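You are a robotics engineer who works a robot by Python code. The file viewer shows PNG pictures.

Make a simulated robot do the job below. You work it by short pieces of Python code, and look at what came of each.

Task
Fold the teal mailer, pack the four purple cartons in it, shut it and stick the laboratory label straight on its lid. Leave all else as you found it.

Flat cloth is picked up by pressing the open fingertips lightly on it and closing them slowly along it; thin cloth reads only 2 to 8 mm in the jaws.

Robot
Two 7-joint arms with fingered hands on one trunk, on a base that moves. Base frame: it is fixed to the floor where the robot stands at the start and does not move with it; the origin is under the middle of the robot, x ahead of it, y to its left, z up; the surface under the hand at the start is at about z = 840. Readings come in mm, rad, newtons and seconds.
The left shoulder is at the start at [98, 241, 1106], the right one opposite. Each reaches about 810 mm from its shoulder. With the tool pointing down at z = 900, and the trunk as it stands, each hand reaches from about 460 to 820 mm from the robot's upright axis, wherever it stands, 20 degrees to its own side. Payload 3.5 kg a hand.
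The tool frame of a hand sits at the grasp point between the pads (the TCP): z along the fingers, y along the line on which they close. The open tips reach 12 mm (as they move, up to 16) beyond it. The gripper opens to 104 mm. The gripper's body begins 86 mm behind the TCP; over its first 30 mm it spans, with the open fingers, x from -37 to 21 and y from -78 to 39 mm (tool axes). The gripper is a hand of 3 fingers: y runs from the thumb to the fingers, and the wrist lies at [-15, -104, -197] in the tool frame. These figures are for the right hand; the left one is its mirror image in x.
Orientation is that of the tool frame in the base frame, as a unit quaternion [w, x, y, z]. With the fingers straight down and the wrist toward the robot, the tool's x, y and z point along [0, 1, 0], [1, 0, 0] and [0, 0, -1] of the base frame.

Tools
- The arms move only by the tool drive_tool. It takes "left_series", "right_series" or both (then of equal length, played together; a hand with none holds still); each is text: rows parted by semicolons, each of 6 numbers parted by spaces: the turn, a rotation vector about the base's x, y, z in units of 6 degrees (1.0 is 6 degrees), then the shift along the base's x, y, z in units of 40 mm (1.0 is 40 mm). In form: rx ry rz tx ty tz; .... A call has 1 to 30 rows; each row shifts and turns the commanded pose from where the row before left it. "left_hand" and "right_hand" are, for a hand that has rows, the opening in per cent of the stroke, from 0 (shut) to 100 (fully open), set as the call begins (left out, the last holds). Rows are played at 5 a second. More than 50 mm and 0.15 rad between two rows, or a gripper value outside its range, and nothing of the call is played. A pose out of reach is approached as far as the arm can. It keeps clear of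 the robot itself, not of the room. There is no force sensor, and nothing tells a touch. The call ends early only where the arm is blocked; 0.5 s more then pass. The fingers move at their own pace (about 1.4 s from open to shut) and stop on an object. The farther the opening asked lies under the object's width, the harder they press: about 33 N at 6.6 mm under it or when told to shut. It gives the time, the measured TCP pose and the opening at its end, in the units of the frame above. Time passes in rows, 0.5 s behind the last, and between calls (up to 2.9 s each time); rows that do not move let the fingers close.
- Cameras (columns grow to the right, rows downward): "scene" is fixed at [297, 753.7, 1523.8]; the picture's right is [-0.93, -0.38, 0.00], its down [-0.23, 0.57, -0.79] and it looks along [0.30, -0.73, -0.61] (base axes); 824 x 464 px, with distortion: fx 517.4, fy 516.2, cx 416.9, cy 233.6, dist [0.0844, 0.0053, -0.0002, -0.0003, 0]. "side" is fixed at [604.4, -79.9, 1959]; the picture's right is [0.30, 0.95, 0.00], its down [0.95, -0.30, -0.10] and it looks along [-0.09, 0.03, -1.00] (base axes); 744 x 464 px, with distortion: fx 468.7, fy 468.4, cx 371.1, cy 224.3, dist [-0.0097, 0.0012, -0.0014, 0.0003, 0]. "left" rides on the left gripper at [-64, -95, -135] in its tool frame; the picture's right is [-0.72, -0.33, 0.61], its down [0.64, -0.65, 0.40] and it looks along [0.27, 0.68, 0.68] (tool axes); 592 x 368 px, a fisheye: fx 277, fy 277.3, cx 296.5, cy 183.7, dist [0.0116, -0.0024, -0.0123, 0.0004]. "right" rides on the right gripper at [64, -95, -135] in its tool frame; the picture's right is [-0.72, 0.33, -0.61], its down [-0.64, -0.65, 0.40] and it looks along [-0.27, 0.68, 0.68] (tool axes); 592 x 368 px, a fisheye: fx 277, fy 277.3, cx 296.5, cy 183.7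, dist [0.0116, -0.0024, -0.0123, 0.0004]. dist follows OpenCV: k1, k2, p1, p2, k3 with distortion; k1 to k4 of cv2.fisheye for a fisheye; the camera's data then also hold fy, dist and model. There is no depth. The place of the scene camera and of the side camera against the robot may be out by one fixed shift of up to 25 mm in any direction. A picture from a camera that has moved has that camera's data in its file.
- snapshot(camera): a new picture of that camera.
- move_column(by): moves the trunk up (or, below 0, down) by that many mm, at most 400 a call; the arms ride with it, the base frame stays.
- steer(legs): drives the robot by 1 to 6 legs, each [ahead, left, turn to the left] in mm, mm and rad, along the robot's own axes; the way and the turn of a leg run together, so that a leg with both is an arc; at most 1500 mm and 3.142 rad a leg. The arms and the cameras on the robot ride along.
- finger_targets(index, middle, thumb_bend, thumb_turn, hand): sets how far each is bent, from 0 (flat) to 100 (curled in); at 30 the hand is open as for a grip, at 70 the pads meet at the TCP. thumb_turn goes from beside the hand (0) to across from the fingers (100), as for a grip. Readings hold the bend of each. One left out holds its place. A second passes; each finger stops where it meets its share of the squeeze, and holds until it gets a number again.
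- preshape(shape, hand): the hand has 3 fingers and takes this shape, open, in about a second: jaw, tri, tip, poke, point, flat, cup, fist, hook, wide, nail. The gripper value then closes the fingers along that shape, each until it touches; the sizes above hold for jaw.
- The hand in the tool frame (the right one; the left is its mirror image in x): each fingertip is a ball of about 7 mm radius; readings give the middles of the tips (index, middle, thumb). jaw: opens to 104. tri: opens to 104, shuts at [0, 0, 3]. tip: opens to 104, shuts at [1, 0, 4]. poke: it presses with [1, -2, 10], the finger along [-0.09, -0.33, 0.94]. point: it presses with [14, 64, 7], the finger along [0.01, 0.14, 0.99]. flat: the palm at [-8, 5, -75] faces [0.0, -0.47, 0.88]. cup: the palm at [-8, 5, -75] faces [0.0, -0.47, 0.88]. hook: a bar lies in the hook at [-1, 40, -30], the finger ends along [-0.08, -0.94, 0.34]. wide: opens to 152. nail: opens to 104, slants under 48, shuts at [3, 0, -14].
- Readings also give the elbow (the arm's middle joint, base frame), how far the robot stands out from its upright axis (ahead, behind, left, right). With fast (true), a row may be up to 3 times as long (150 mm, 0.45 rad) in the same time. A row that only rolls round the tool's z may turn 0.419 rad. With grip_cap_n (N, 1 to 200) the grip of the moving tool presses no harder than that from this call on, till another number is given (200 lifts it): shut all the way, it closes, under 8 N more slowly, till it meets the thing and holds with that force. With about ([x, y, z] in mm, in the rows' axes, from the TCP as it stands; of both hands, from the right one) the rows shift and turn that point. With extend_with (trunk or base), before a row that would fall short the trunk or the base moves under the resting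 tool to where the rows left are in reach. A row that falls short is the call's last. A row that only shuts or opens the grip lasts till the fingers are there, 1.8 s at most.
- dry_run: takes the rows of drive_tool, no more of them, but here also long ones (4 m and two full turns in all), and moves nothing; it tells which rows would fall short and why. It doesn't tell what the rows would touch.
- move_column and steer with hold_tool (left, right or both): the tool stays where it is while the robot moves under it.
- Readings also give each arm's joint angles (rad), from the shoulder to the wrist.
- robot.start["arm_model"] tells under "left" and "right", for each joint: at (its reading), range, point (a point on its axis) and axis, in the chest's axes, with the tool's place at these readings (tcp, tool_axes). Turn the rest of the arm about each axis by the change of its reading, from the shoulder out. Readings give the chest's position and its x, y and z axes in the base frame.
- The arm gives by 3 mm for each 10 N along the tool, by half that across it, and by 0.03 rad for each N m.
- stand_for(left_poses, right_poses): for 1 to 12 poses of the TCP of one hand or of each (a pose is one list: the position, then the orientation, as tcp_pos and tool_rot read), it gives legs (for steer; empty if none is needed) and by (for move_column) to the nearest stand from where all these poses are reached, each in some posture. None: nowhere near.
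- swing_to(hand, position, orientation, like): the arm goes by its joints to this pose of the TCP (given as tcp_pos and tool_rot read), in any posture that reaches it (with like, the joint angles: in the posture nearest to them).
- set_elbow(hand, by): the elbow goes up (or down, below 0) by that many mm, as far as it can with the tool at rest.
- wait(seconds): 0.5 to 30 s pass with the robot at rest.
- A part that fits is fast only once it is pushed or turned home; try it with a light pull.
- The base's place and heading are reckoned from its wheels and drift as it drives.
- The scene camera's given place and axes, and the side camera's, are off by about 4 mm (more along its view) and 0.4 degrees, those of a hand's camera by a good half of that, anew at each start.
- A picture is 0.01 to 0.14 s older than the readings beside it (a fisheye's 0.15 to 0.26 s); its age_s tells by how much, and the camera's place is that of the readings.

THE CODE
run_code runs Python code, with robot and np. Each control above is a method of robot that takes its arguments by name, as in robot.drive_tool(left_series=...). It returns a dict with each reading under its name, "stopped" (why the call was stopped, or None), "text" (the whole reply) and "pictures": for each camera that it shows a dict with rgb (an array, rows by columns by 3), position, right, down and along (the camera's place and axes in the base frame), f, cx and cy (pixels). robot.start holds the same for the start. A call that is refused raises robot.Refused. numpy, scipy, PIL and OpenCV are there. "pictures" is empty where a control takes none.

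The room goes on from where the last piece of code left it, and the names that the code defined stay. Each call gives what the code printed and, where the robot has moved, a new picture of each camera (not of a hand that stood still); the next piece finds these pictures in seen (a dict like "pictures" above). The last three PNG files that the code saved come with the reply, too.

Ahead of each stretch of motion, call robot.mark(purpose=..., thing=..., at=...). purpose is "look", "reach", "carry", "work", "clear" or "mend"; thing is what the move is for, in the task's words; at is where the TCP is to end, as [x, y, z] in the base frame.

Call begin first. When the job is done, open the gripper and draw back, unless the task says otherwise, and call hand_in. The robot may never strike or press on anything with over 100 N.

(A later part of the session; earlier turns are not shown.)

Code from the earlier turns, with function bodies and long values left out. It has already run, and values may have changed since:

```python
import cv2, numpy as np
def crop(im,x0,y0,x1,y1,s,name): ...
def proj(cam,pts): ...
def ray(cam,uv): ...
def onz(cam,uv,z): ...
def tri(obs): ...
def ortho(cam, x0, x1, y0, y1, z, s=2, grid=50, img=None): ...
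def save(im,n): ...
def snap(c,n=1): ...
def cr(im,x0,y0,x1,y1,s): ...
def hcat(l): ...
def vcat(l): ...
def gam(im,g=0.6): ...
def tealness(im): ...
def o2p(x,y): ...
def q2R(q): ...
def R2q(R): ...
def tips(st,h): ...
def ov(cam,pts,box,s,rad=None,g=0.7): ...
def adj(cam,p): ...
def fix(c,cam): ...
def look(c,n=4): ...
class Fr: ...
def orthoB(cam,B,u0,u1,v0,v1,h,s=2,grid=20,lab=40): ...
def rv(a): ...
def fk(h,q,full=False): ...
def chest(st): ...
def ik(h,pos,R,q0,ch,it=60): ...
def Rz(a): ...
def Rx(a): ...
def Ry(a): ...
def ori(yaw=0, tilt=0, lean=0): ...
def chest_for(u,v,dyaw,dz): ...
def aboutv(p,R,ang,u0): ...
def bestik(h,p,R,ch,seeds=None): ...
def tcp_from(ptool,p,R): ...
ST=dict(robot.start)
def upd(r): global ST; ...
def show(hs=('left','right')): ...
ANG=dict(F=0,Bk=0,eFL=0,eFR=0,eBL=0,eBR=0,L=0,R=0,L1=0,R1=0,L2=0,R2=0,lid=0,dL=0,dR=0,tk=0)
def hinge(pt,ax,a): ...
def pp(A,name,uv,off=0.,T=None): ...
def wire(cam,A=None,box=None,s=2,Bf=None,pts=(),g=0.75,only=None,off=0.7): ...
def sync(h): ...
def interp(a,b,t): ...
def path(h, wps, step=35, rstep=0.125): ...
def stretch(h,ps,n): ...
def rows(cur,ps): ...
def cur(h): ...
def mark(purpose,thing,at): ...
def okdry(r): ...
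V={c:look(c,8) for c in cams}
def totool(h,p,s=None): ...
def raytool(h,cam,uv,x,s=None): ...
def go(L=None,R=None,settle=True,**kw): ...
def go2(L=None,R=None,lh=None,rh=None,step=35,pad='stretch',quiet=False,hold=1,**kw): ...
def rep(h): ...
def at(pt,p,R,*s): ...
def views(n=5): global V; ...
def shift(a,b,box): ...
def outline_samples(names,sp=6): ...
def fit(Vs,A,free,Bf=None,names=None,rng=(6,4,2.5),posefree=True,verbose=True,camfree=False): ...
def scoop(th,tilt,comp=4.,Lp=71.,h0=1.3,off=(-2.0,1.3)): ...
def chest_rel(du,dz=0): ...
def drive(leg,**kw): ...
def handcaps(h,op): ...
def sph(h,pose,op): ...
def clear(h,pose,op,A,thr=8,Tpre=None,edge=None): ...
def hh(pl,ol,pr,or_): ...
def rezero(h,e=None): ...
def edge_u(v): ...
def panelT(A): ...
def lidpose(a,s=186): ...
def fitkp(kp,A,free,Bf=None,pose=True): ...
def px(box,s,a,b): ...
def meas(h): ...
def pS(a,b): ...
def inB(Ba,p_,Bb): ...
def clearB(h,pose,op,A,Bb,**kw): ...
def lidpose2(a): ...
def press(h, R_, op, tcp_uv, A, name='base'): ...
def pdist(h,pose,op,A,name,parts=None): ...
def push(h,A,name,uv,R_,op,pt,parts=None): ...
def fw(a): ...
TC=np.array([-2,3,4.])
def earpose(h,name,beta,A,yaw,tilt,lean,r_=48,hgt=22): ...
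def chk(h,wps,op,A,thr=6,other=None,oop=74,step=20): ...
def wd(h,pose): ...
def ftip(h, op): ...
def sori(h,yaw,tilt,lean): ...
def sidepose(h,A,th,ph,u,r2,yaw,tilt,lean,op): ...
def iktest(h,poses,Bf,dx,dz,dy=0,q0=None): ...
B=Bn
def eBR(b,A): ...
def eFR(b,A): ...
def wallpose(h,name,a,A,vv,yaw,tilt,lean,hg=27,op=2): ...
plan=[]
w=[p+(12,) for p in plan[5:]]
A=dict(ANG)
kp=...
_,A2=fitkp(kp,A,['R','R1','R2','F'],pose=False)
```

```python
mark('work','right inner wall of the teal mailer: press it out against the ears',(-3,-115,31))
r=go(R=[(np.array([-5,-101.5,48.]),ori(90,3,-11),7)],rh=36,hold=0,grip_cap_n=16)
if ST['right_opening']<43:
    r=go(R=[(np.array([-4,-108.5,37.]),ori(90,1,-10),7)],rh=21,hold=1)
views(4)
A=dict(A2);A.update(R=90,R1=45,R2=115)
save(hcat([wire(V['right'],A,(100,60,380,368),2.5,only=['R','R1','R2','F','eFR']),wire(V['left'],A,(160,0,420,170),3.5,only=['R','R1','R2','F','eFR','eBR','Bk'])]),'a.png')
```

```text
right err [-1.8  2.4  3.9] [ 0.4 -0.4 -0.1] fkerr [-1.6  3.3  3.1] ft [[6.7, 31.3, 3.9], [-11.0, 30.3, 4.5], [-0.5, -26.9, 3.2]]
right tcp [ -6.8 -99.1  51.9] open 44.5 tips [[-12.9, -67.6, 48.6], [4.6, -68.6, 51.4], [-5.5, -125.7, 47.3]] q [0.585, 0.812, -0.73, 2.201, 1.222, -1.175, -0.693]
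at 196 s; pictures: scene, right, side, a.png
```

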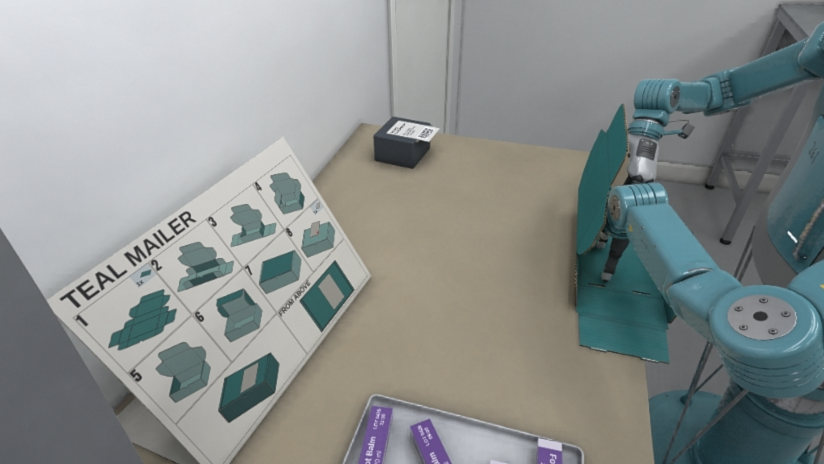

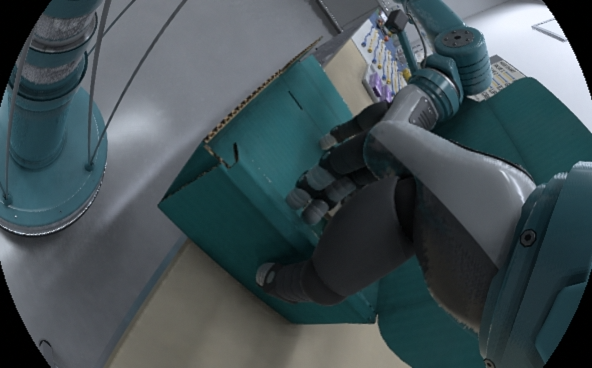

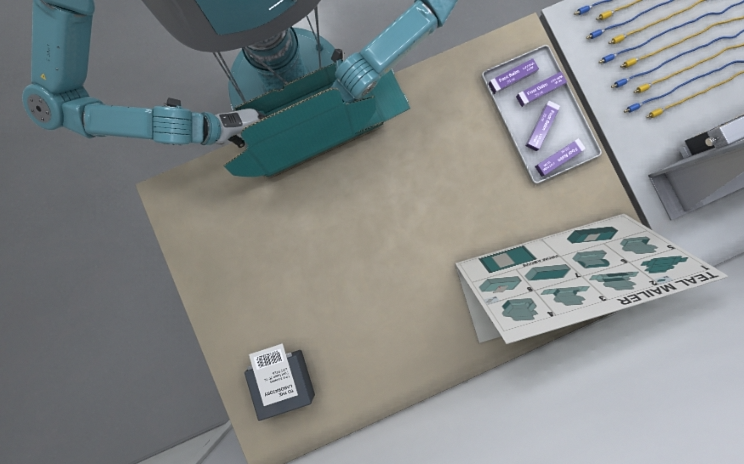

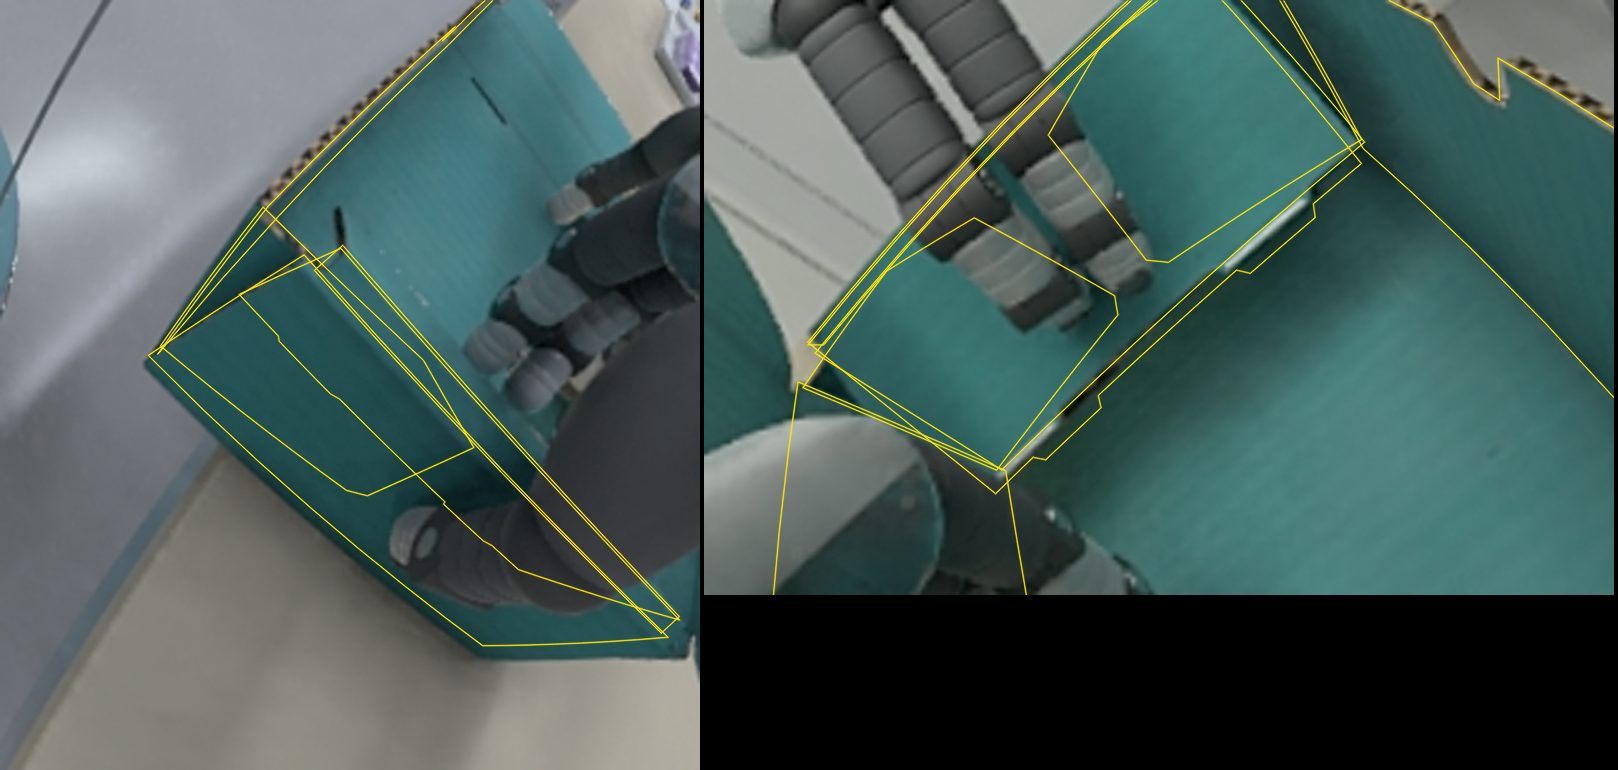

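```python
views(6)
A=dict(A2);A.update(R=90,R1=45,R2=88)
save(hcat([gam(cr(V['right']['rgb'],150,100,300,250,5),.7),gam(cr(V['left']['rgb'],170,0,370,150,4.5),.6)]),'a.png')
save(hcat([wire(V['right'],A,(150,100,300,250),5,only=['R','R1','R2','F','eFR']),wire(V['left'],A,(170,0,370,150),4.5,only=['R','R1','R2','F','eFR','eBR','Bk'])]),'b.png')
print(ST['text'])
```

```text
t: 196.4
left_tcp_pos: [262.9, -103.8, 852.8]
left_tool_rot: [0.0, 0.991, 0.133, 0.021]
left_opening: 79.8
left_shape: jaw
left_bend: [39.0, 39.0, 40.0, 99.0]
left_fingertips: [[-4.9, 46.7, 3.7], [11.7, 47.1, 3.8], [0.1, -48.1, 3.6]]
left_joint angles: [1.103, 0.606, -1.386, 1.904, 1.15, -0.923, -0.208]
left_elbow: [104.2, 241.7, 1061.9]
right_tcp_pos: [245.9, -249.6, 891.9]
right_tool_rot: [0.097, -0.068, 0.992, 0.036]
right_opening: 44.5
right_shape: jaw
right_bend: [52.0, 53.0, 53.0, 100.0]
right_fingertips: [[6.7, 31.3, 3.9], [-11.0, 30.3, 4.5], [-0.5, -26.9, 3.2]]
right_joint angles: [0.585, 0.812, -0.73, 2.201, 1.222, -1.175, -0.693]
right_elbow: [93.0, -598.1, 1021.0]
right joints allow a turn about the tool's z of: [2.094, -4.014]
trunk travel left (down, up): [-304.0, 450.0]
robot x, y, heading: [-135.6, -177.8, 0.116]
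stands out: [448.0, 240.0, 453.0, 520.0]
chest position: [-93.6, -170.1, 1209.6]
chest axes: [[0.9861, 0.1116, -0.1228], [-0.1125, 0.9936, -0.0004], [0.122, 0.0142, 0.9924]]
at 196 s; pictures: a.png, b.png
```

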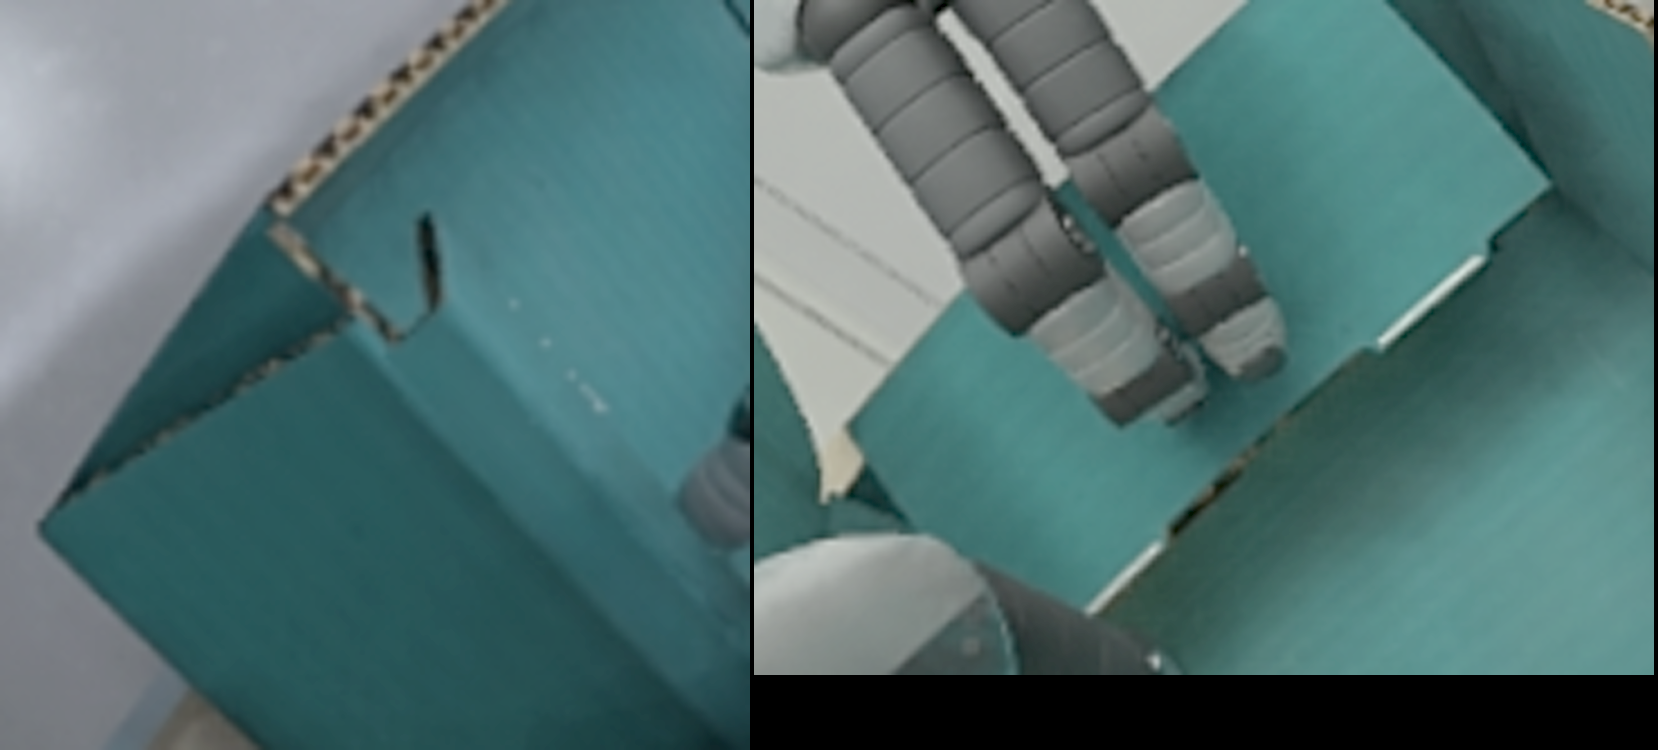

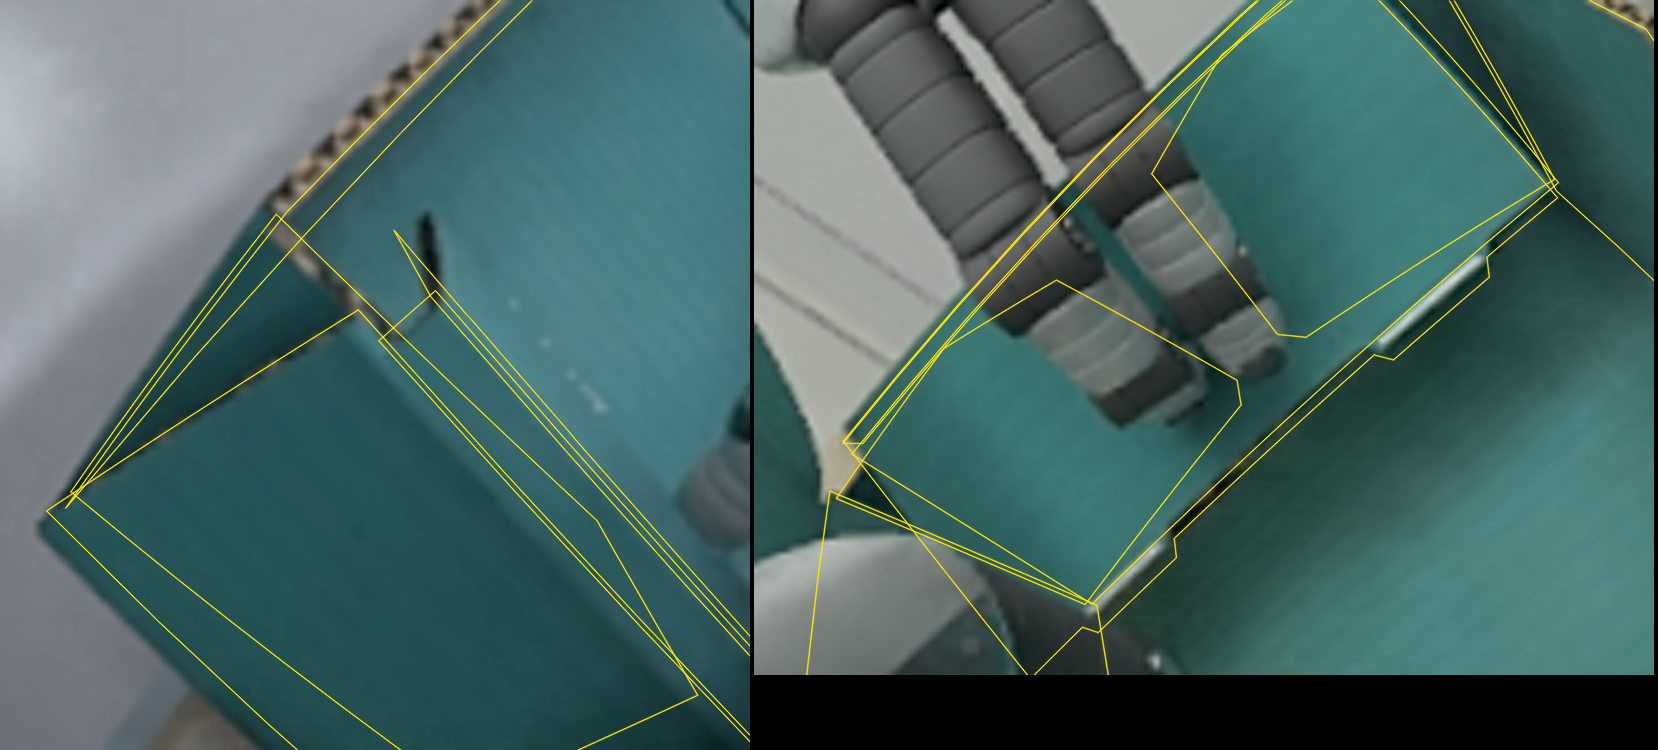

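```python
r=go(R=[(np.array([-4,-108.5,40.]),ori(90,1,-10),5)],rh=21,hold=1,grip_cap_n=32)
views(4)
A=dict(A2);A.update(R=90,R1=50,R2=108)
save(hcat([wire(V['right'],A,(150,100,300,250),5,only=['R','R1','R2','F','eFR']),wire(V['left'],A,(170,0,370,150),4.5,only=['R','R1','R2','F','eFR','eBR','Bk'])]),'b.png')
```

```text
right err [-2.2  7.4  9.2] [ 1.6 -0.8  0.1] fkerr [-0.6  7.   8.1] ft [[6.2, 32.7, 4.3], [-11.2, 32.5, 2.6], [1.2, -26.2, 2.3]]
right tcp [  -6.2 -101.1   49.2] open 45.0 tips [[-11.6, -68.2, 45.3], [5.1, -68.5, 50.2], [-6.8, -127.1, 45.5]] q [0.593, 0.815, -0.735, 2.19, 1.227, -1.187, -0.695]
at 198 s; pictures: scene, right, side, b.png
```

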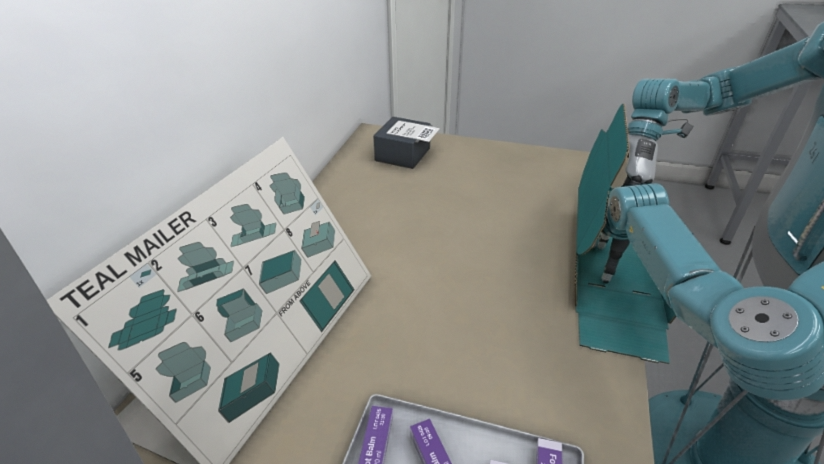

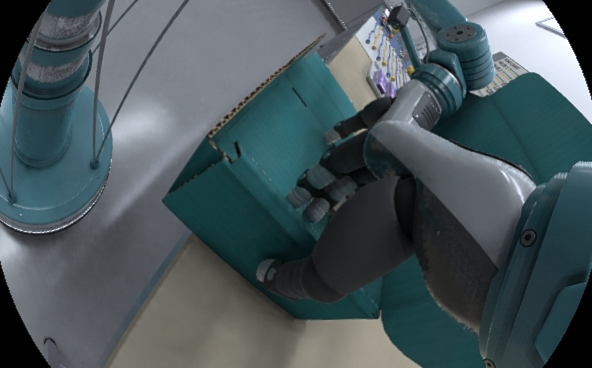

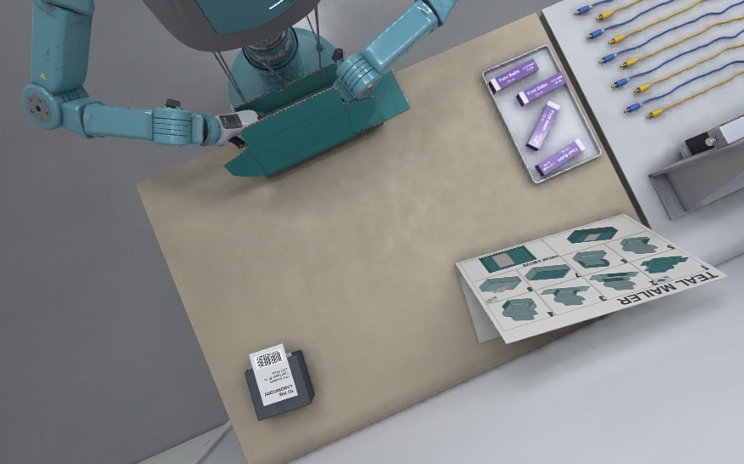

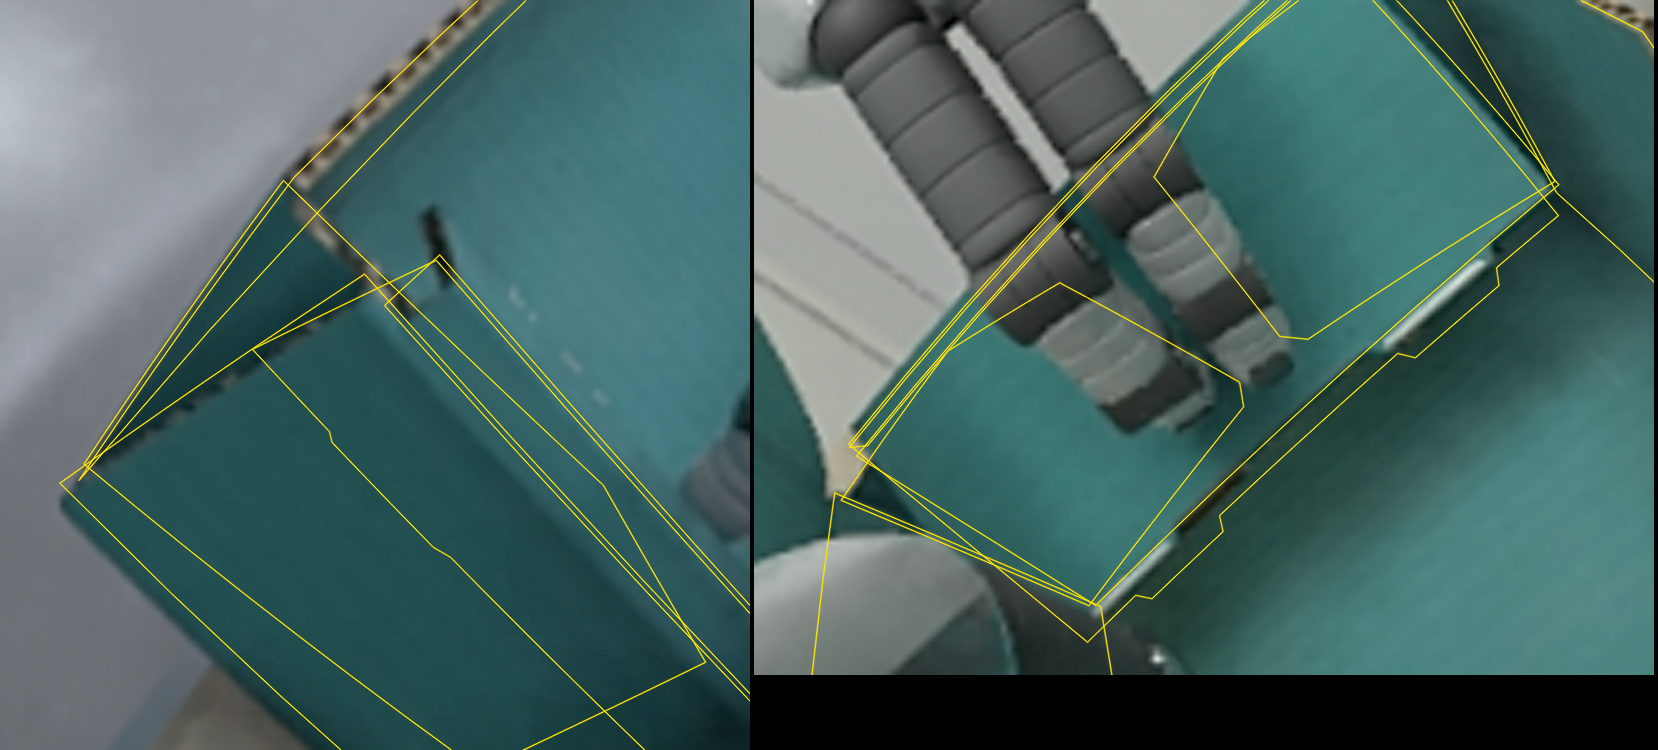

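```python
views(8)
def orthoU(cam,u,v0,v1,h0,h1,s=14,g=.6):
    vs=v1-np.arange(int((v1-v0)*s))/s;hs=h1-np.arange(int((h1-h0)*s))/s
    Hh,Vv=np.meshgrid(hs,vs,indexing='ij')
    uv=proj(cam,B.w(np.stack([np.full_like(Vv,u),Vv,Hh],-1))).astype(np.float32)
    im=np.ascontiguousarray(gam(cv2.remap(cam['rgb'],uv[...,0],uv[...,1],cv2.INTER_CUBIC),g))
    for v in range(int(np.ceil(v0/5)*5),int(v1),5):
        cv2.putText(im,str(v),(int((v1-v)*s)-14,12),0,.4,(255,255,0),1)
        for h in range(int(np.ceil(h0/5)*5),int(h1),5): cv2.circle(im,(int((v1-v)*s),int((h1-h)*s)),1,(255,60,60),-1)
    for h in range(int(np.ceil(h0/5)*5),int(h1),5): cv2.putText(im,str(h),(2,int((h1-h)*s)+4),0,.4,(255,255,0),1)
    return im
save(hcat([orthoU(V['right'],-70,-135,-95,55,95),orthoU(V['right'],-73.5,-135,-95,-15,25),orthoU(V['left'],70,-135,-95,55,95)]),'a.png')
print(B.l(V['right']['position']),B.l(V['left']['position']))
save(gam(cr(V['right']['rgb'],190,120,290,200,12),.6),'b.png')
```

```text
[ -92.42588316 -203.88644323  167.0963587 ] [-52.40978787 128.01819765 141.78828408]
at 198 s; pictures: a.png, b.png
```

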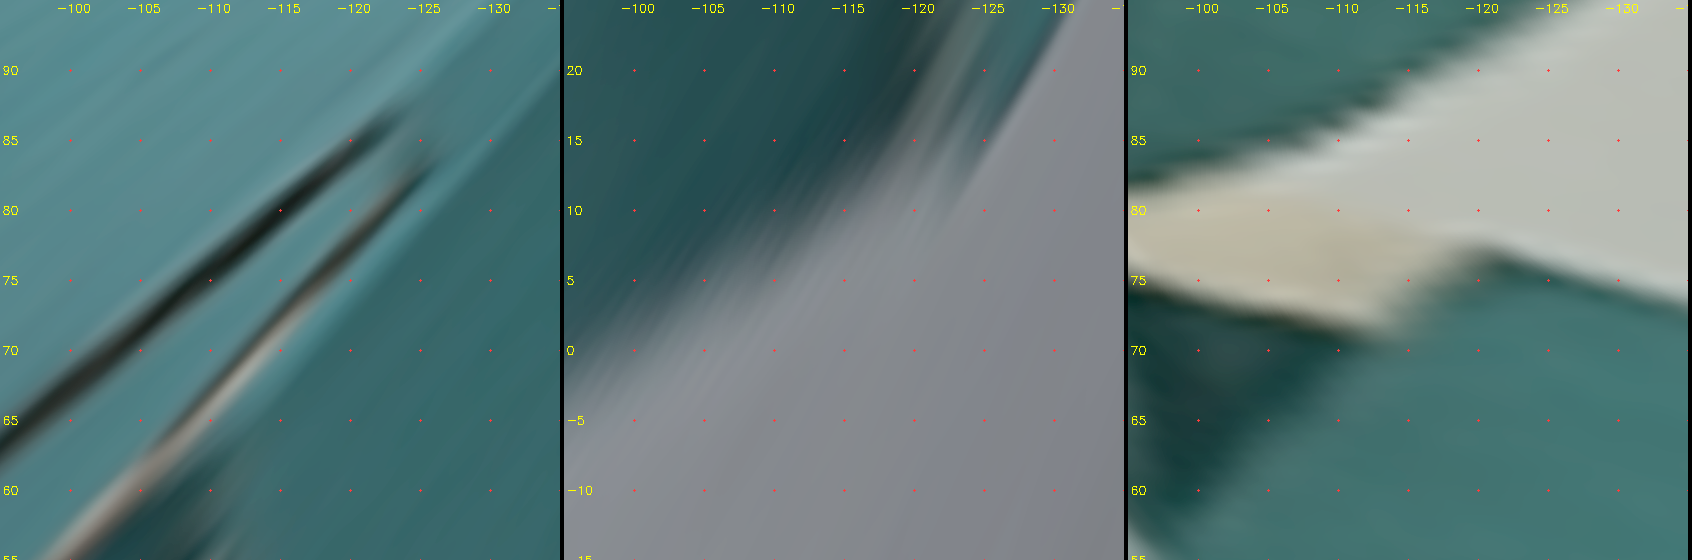

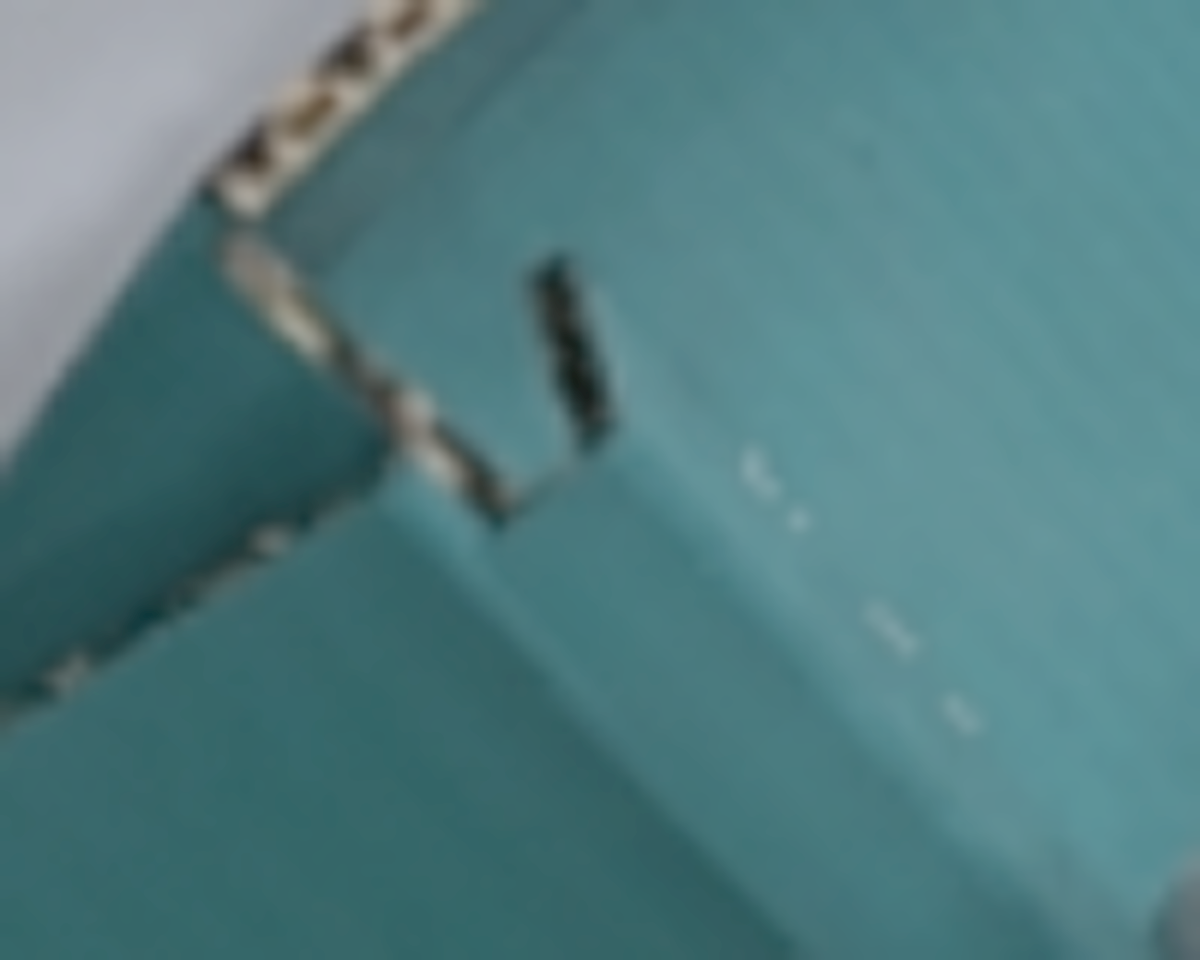

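```python
A=dict(ANG);A.update(eBR=91,eFR=91)
p,c_,A_=sidepose('right',A,90.5,94,-4,48,90,19,-12,50);print(p[0].round(1),c_,(p[0]+p[1]@[0,-33,2.5]).round(1),clear('right',p,50,A_,6))
pA=(p[0]+[0,-1,2.0],p[1])
mark('mend','right inner wall of the teal mailer: ease it back',pA[0])
r=go(R=[(np.array([-5,-98,58.]),ori(90,5,-11),9),pA+(9,)],rh=48)
views(4)
A=dict(ANG);A.update(R=90,R1=42,R2=50,eBR=91,eFR=91)
save(hcat([wire(V['right'],A,(130,80,330,300),3.5),wire(V['left'],A,(150,0,400,170),3.7)]),'b.png')
```

```text
[ -5.  -94.8  76.8] ('i', -12, 48) [  -2.2 -125.2   64. ] {'R': ('t', -2.1, 'out'), 'R1': ('t', 1.3, 'out'), 'R2': ('i', 0.0, 'out')}
right err [1.7 1.9 0.1] [ 0.2  0.1 -0.4] fkerr [ 1.   1.2 -0.4] ft [[6.2, 32.7, 4.3], [-11.2, 32.7, 3.9], [0.2, -34.1, 2.7]]
right tcp [ -3.3 -93.9  78.9] open 51.1 tips [[-10.5, -61.5, 84.2], [6.5, -61.8, 88.1], [-0.9, -125.2, 65.4]] q [0.473, 0.874, -0.588, 2.15, 1.559, -1.004, -0.979]
at 200 s; pictures: scene, right, side, b.png
```

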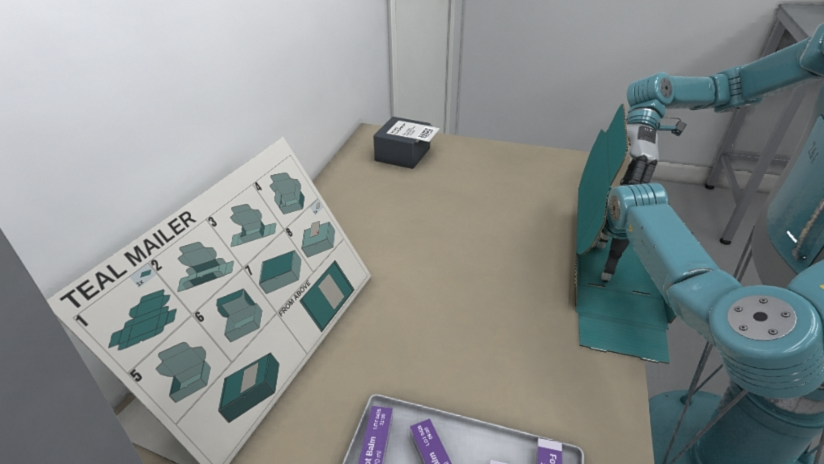

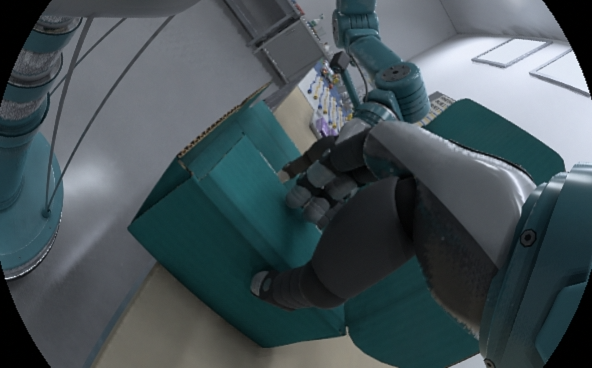

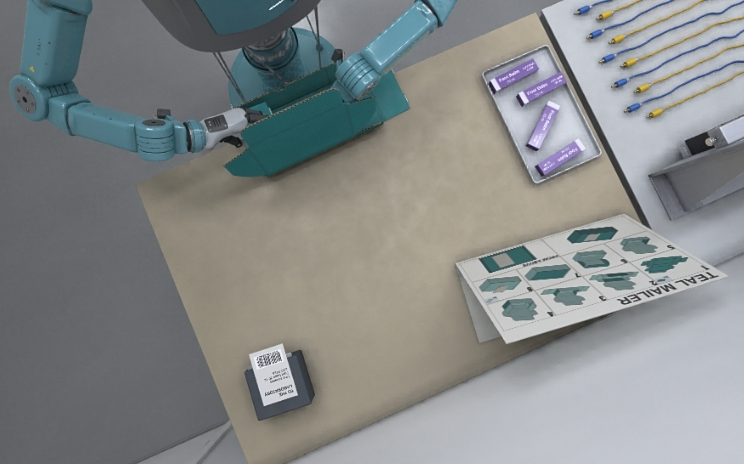

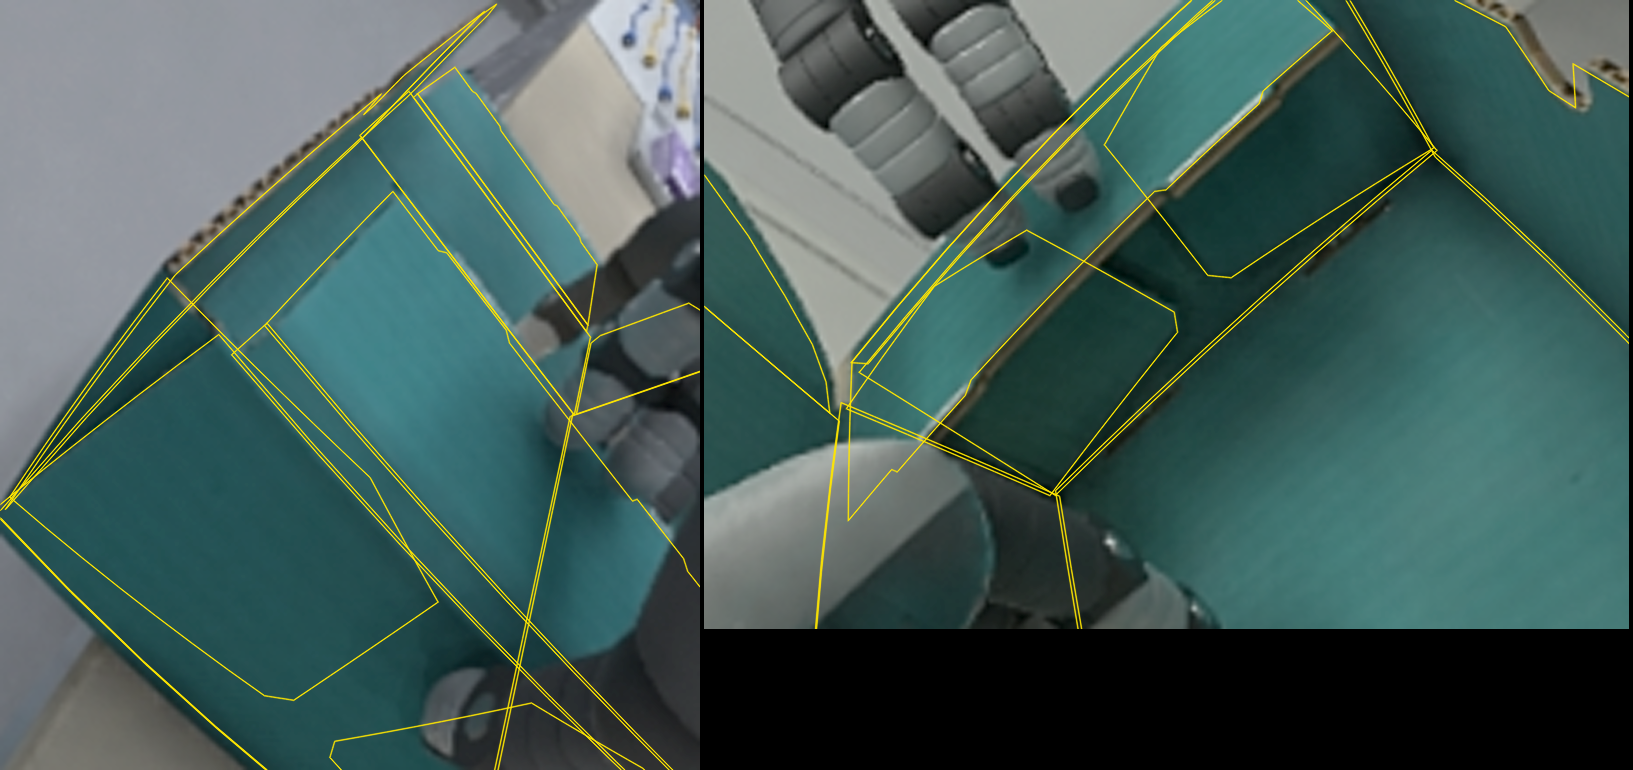

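```python
views(8)
save(hcat([gam(cr(V['left']['rgb'],190,0,360,140,5),.45),wire(V['left'],A,(190,0,360,140),5,g=.45,only=['eFR','eBR'])]),'a.png')
ANG.update(R=90,R1=44,R2=48,eBR=91,eFR=91)
A=dict(ANG)
RLd=ori(5,0,-72)
for a,l in[(81,19),(86,20),(90,22)]:
    A_=dict(A);A_.update(Bk=a,lid=l)
    p,c_=push('left',A_,'lid',(143.5+128,84),RLd,44,ftip('left',44),['i','m']);print(a,l,p[0].round(),c_,clear('left',p,44,A_,10),wd('left',p),iktest('left',[p,p],B,0,0))
A_=dict(A);A_['F']=90
for o in[(0,0,-45),(0,-10,-40),(0,0,-60),(-10,0,-45)]:
    p=(np.array([-73.5,25,46.]),ori(*o));print(o,clear('left',p,36,A_,10),clear('left',p,3,A_,10),hh(p,36,cur('right'),50),iktest('left',[p,p],B,0,0))
    go(L=[(np.array([-20,80,130.]),ori(-50,0,-15)),(p[0]+[0,30,50],p[1]),p],dry=True)
```

```text
81 19 [ 42.  84. 203.] ('m', array([264.,  86.])) {'lid': ('m', 0.0, 'out'), 'tk': ('i', 5.0, 'out'), 'dL': ('i', 9.6, 'out')} 256 ['0/0.1(j4)', '0/0.1(j4)']
86 20 [ 23.  84. 202.] ('m', array([264.,  86.])) {'lid': ('m', 0.0, 'out'), 'tk': ('i', 6.6, 'out')} 240 ['0/0.0(j4)', '0/0.0(j4)']
90 22 [  6.  84. 200.] ('m', array([264.,  86.])) {'lid': ('m', 0.0, 'out'), 'tk': ('i', 8.1, 'out')} 227 ['16/0.0(j4)', '16/0.0(j4)']
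(0, 0, -45) {} {'F': ('t', 0.2, 'out')} ('i', 'i', 83.1) ['0/0.0(j4)', '0/0.0(j4)']
dry 17 rows: left hand would fall short: row 11, 12, 13, 14, 15 (row 11: joint 4 at its end (1 is at the shoulder); short by 6.0 mm and 0.07 rad; another posture of the arm reaches the last pose; with extend_with the robot looks for a place from which the rows are in reach)
left fingertips at the last pose, as now bent (base frame): [[211.0, -135.0, 886.0], [210.0, -123.0, 874.0], [116.0, -143.0, 883.0]]
(0, -10, -40) {} {'F': ('m', -0.3, 'in')} ('i', 'i', 81.6) ['0/0.1(j4)', '0/0.1(j4)']
dry 16 rows: left hand would fall short: row 12, 13, 14 (row 12: joint 4 at its end (1 is at the shoulder); short by 7.0 mm and 0.087 rad; another posture of the arm reaches the last pose; with extend_with the robot looks for a place from which the rows are in reach)
left fingertips at the last pose, as now bent (base frame): [[210.0, -141.0, 880.0], [209.0, -128.0, 868.0], [116.0, -138.0, 890.0]]
(0, 0, -60) {'F': ('palm', -9.4, 'in'), 'eFL': ('palm', -10.0, 'in')} {'F': ('palm', -9.4, 'in'), 'eFL': ('palm', -10.0, 'in')} ('i', 'i', 83.1) ['0/0.2(j4)', '0/0.2(j4)']
dry 18 rows: left hand would fall short: row 14, 16 (row 14: joint 4 at its end (1 is at the shoulder); short by 7.0 mm and 0.122 rad; another posture of the arm reaches the last pose; with extend_with the robot looks for a place from which the rows are in reach)
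left fingertips at the last pose, as now bent (base frame): [[210.0, -135.0, 888.0], [210.0, -126.0, 873.0], [116.0, -144.0, 884.0]]
(-10, 0, -45) {} {'F': ('i', -0.8, 'in')} ('i', 'i', 80.1) ['0/0.1(j4)', '0/0.1(j4)']
dry 15 rows: left hand would fall short: row 11, 12, 13 (row 11: joint 4 at its end (1 is at the shoulder); short by 4.0 mm and 0.052 rad; another posture of the arm reaches the last pose; with extend_with the robot looks for a place from which the rows are in reach)
left fingertips at the last pose, as now bent (base frame): [[210.0, -144.0, 886.0], [211.0, -132.0, 874.0], [115.0, -135.0, 883.0]]
at 200 s; pictures: scene, side, a.png
```

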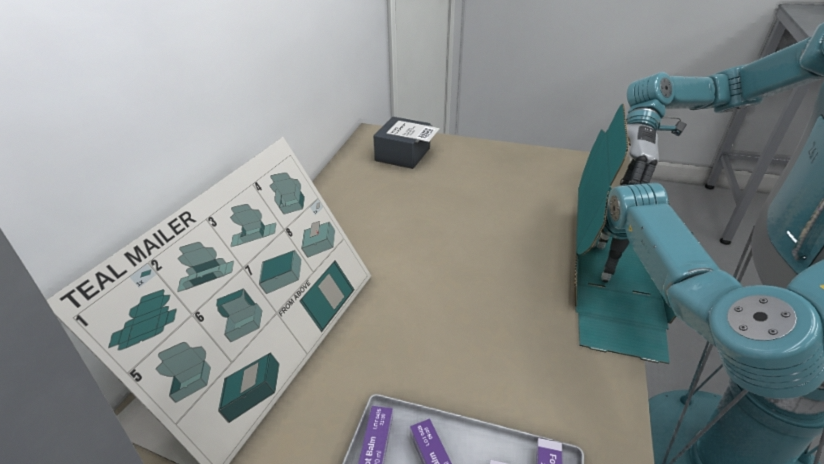

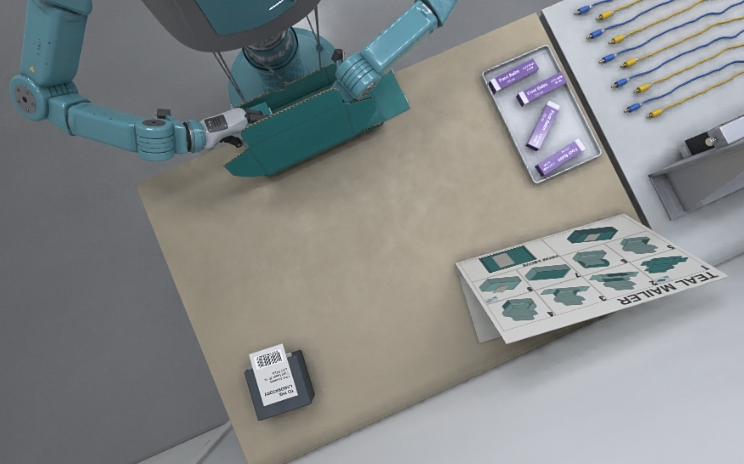

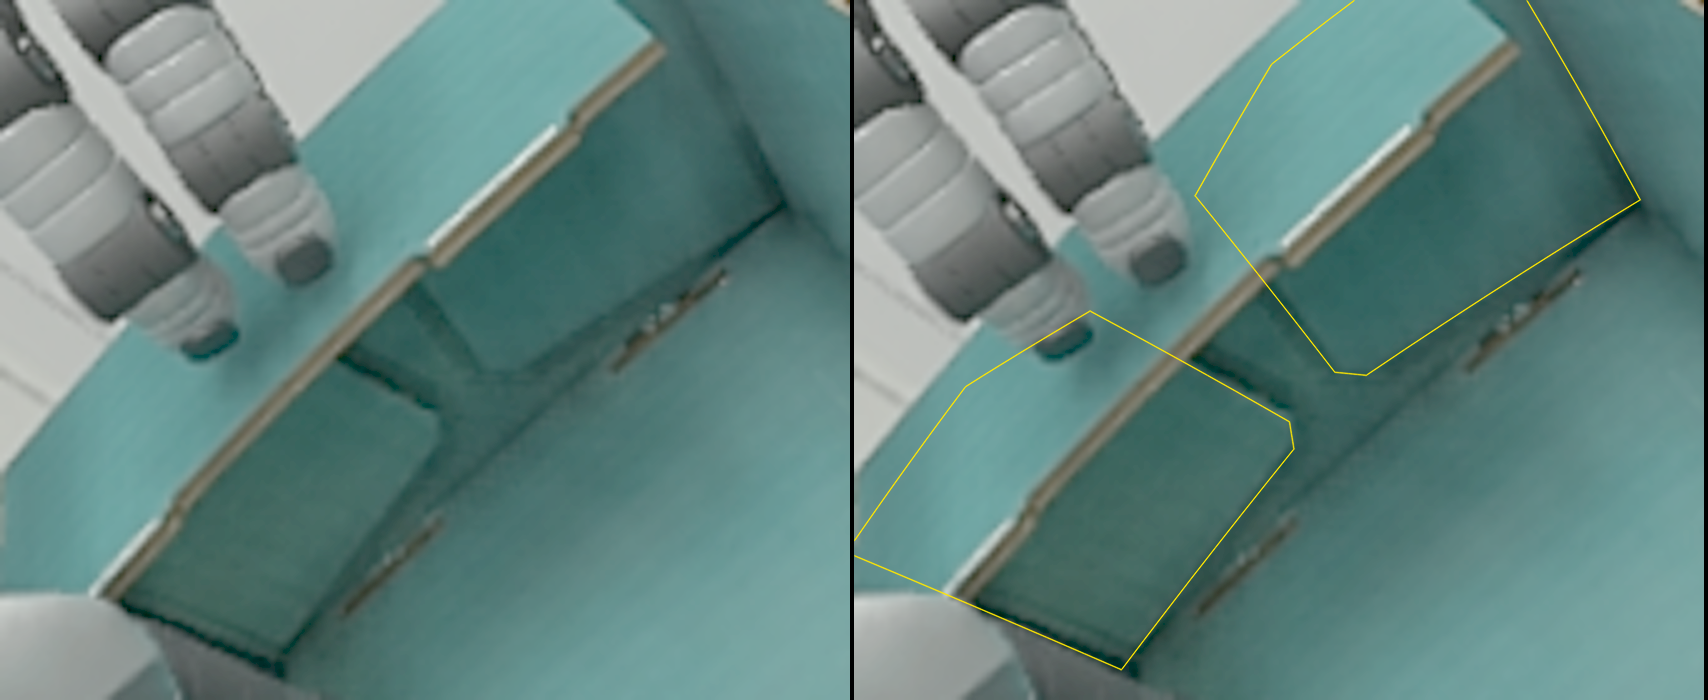

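```python
A=dict(ANG);TCL=TC*[-1,1,1]
RLd=ori(-82,50,-4);PB=[]
for a,l in[(81,19),(86,21),(90,24)]:
    A_=dict(A);A_.update(Bk=a,lid=l)
    p,c_=push('left',A_,'lid',(143.5+105,92),RLd,2,TCL,['i','m','t']);PB.append(p);print(a,l,p[0].round(),c_,clear('left',p,2,A_,10),wd('left',p),clear('right',meas('right'),50,A_,25))
w1=[(np.array([24,48,30.]),ori(-83,3,8),12),(np.array([5,85,90.]),ori(-83,22,10)),(np.array([5,170,150.]),ori(-82,42,4)),(np.array([45,203,168.]),RLd),(np.array([88,180,172.]),RLd),(np.array([90,105,174.]),RLd)]
A_=dict(A);A_['lid']=23
chk('left',w1,lambda t:max(2,78-t*200),A_,10,cur('right'),50)
A_=dict(A);A_.update(Bk=87,lid=24)
RFl=ori(-72,46,12)
pf=[wallpose('left','F',a,A_,-15,72,46,-12,hg=38) for a in(80,85,90)]
for p,c_,a_ in pf: print(p[0].round(),c_,clear('left',p,2,a_,10),hh(p,2,cur('right'),50),wd('left',p))
w2=[(PB[2][0]+[22,25,2],RLd,20),(np.array([55,190,168.]),RLd),(np.array([0,200,150.]),ori(-80,48,2)),(np.array([-90,130,115.]),ori(-74,46,10)),(np.array([-118,30,60.]),RFl),(pf[0][0][0]+[-6,0,0],RFl,25)]
go(L=w1+PB[1:]+w2+[pf[2][0]],dry=True)
```

```text
81 19 [ 78.  97. 179.] ('t', array([243., 107.])) {'lid': ('t', -0.0, 'out'), 'tk': ('i', 3.5, 'out'), 'dL': ('t', -11.6, 'out')} 402 {'eBR': ('t', 8.1, 'out'), 'eFR': ('t', 7.5, 'out'), 'R': ('t', -3.5, 'out'), 'R1': ('t', -0.7, 'out'), 'R2': ('i', -0.2, 'out')}
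86 21 [ 60.  97. 178.] ('t', array([244., 107.])) {'lid': ('t', 0.0, 'out'), 'tk': ('i', 9.2, 'out'), 'dL': ('t', -10.4, 'out')} 385 {'eBR': ('t', 5.4, 'out'), 'eFR': ('t', 7.5, 'out'), 'R': ('t', -3.5, 'out'), 'R1': ('t', -0.7, 'out'), 'R2': ('i', -0.2, 'out'), 'dR': ('wr', 23.6, 'in')}
90 24 [ 43.  97. 176.] ('t', array([243., 100.])) {'lid': ('t', 0.0, 'out'), 'dL': ('t', -8.9, 'out')} 370 {'lid': ('palm', 10.8, 'in'), 'tk': ('palm', 17.2, 'in'), 'eBR': ('t', 6.0, 'out'), 'eFR': ('t', 7.5, 'out'), 'R': ('t', -3.5, 'out'), 'R1': ('t', -0.7, 'out'), 'R2': ('i', -0.2, 'out'), 'dR': ('wr', 7.5, 'in')}
chk 23 {'base': (('t', -0.1, 'in'), [27.0, 45.0, 14.0]), 'lid': (('wr', 0.5, 'in'), [27.0, 45.0, 14.0]), 'tk': (('wr', 6.0, 'in'), [27.0, 45.0, 14.0]), 'dL': (('wr', -8.6, 'in'), [27.0, 45.0, 14.0]), 'table': (('t', 2.2), [27.0, 45.0, 14.0])}
[-104.  -11.   36.] ('m', 63, -22) {'F': ('m', 0.0, 'out')} ('m', 'i', 78.3) 309
[-98. -11.  38.] ('m', 64, -22) {'F': ('m', -0.0, 'out')} ('m', 'i', 73.3) 309
[-93. -11.  40.] ('m', 43, -16) {'F': ('m', 0.0, 'out')} ('m', 'i', 68.8) 310
dry 35 rows: every row is in reach
left fingertips at the last pose, as now bent (base frame): [[153.0, -210.0, 908.0], [168.0, -203.0, 912.0], [141.0, -141.0, 843.0]]
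at 200 s; pictures: scene, side
```

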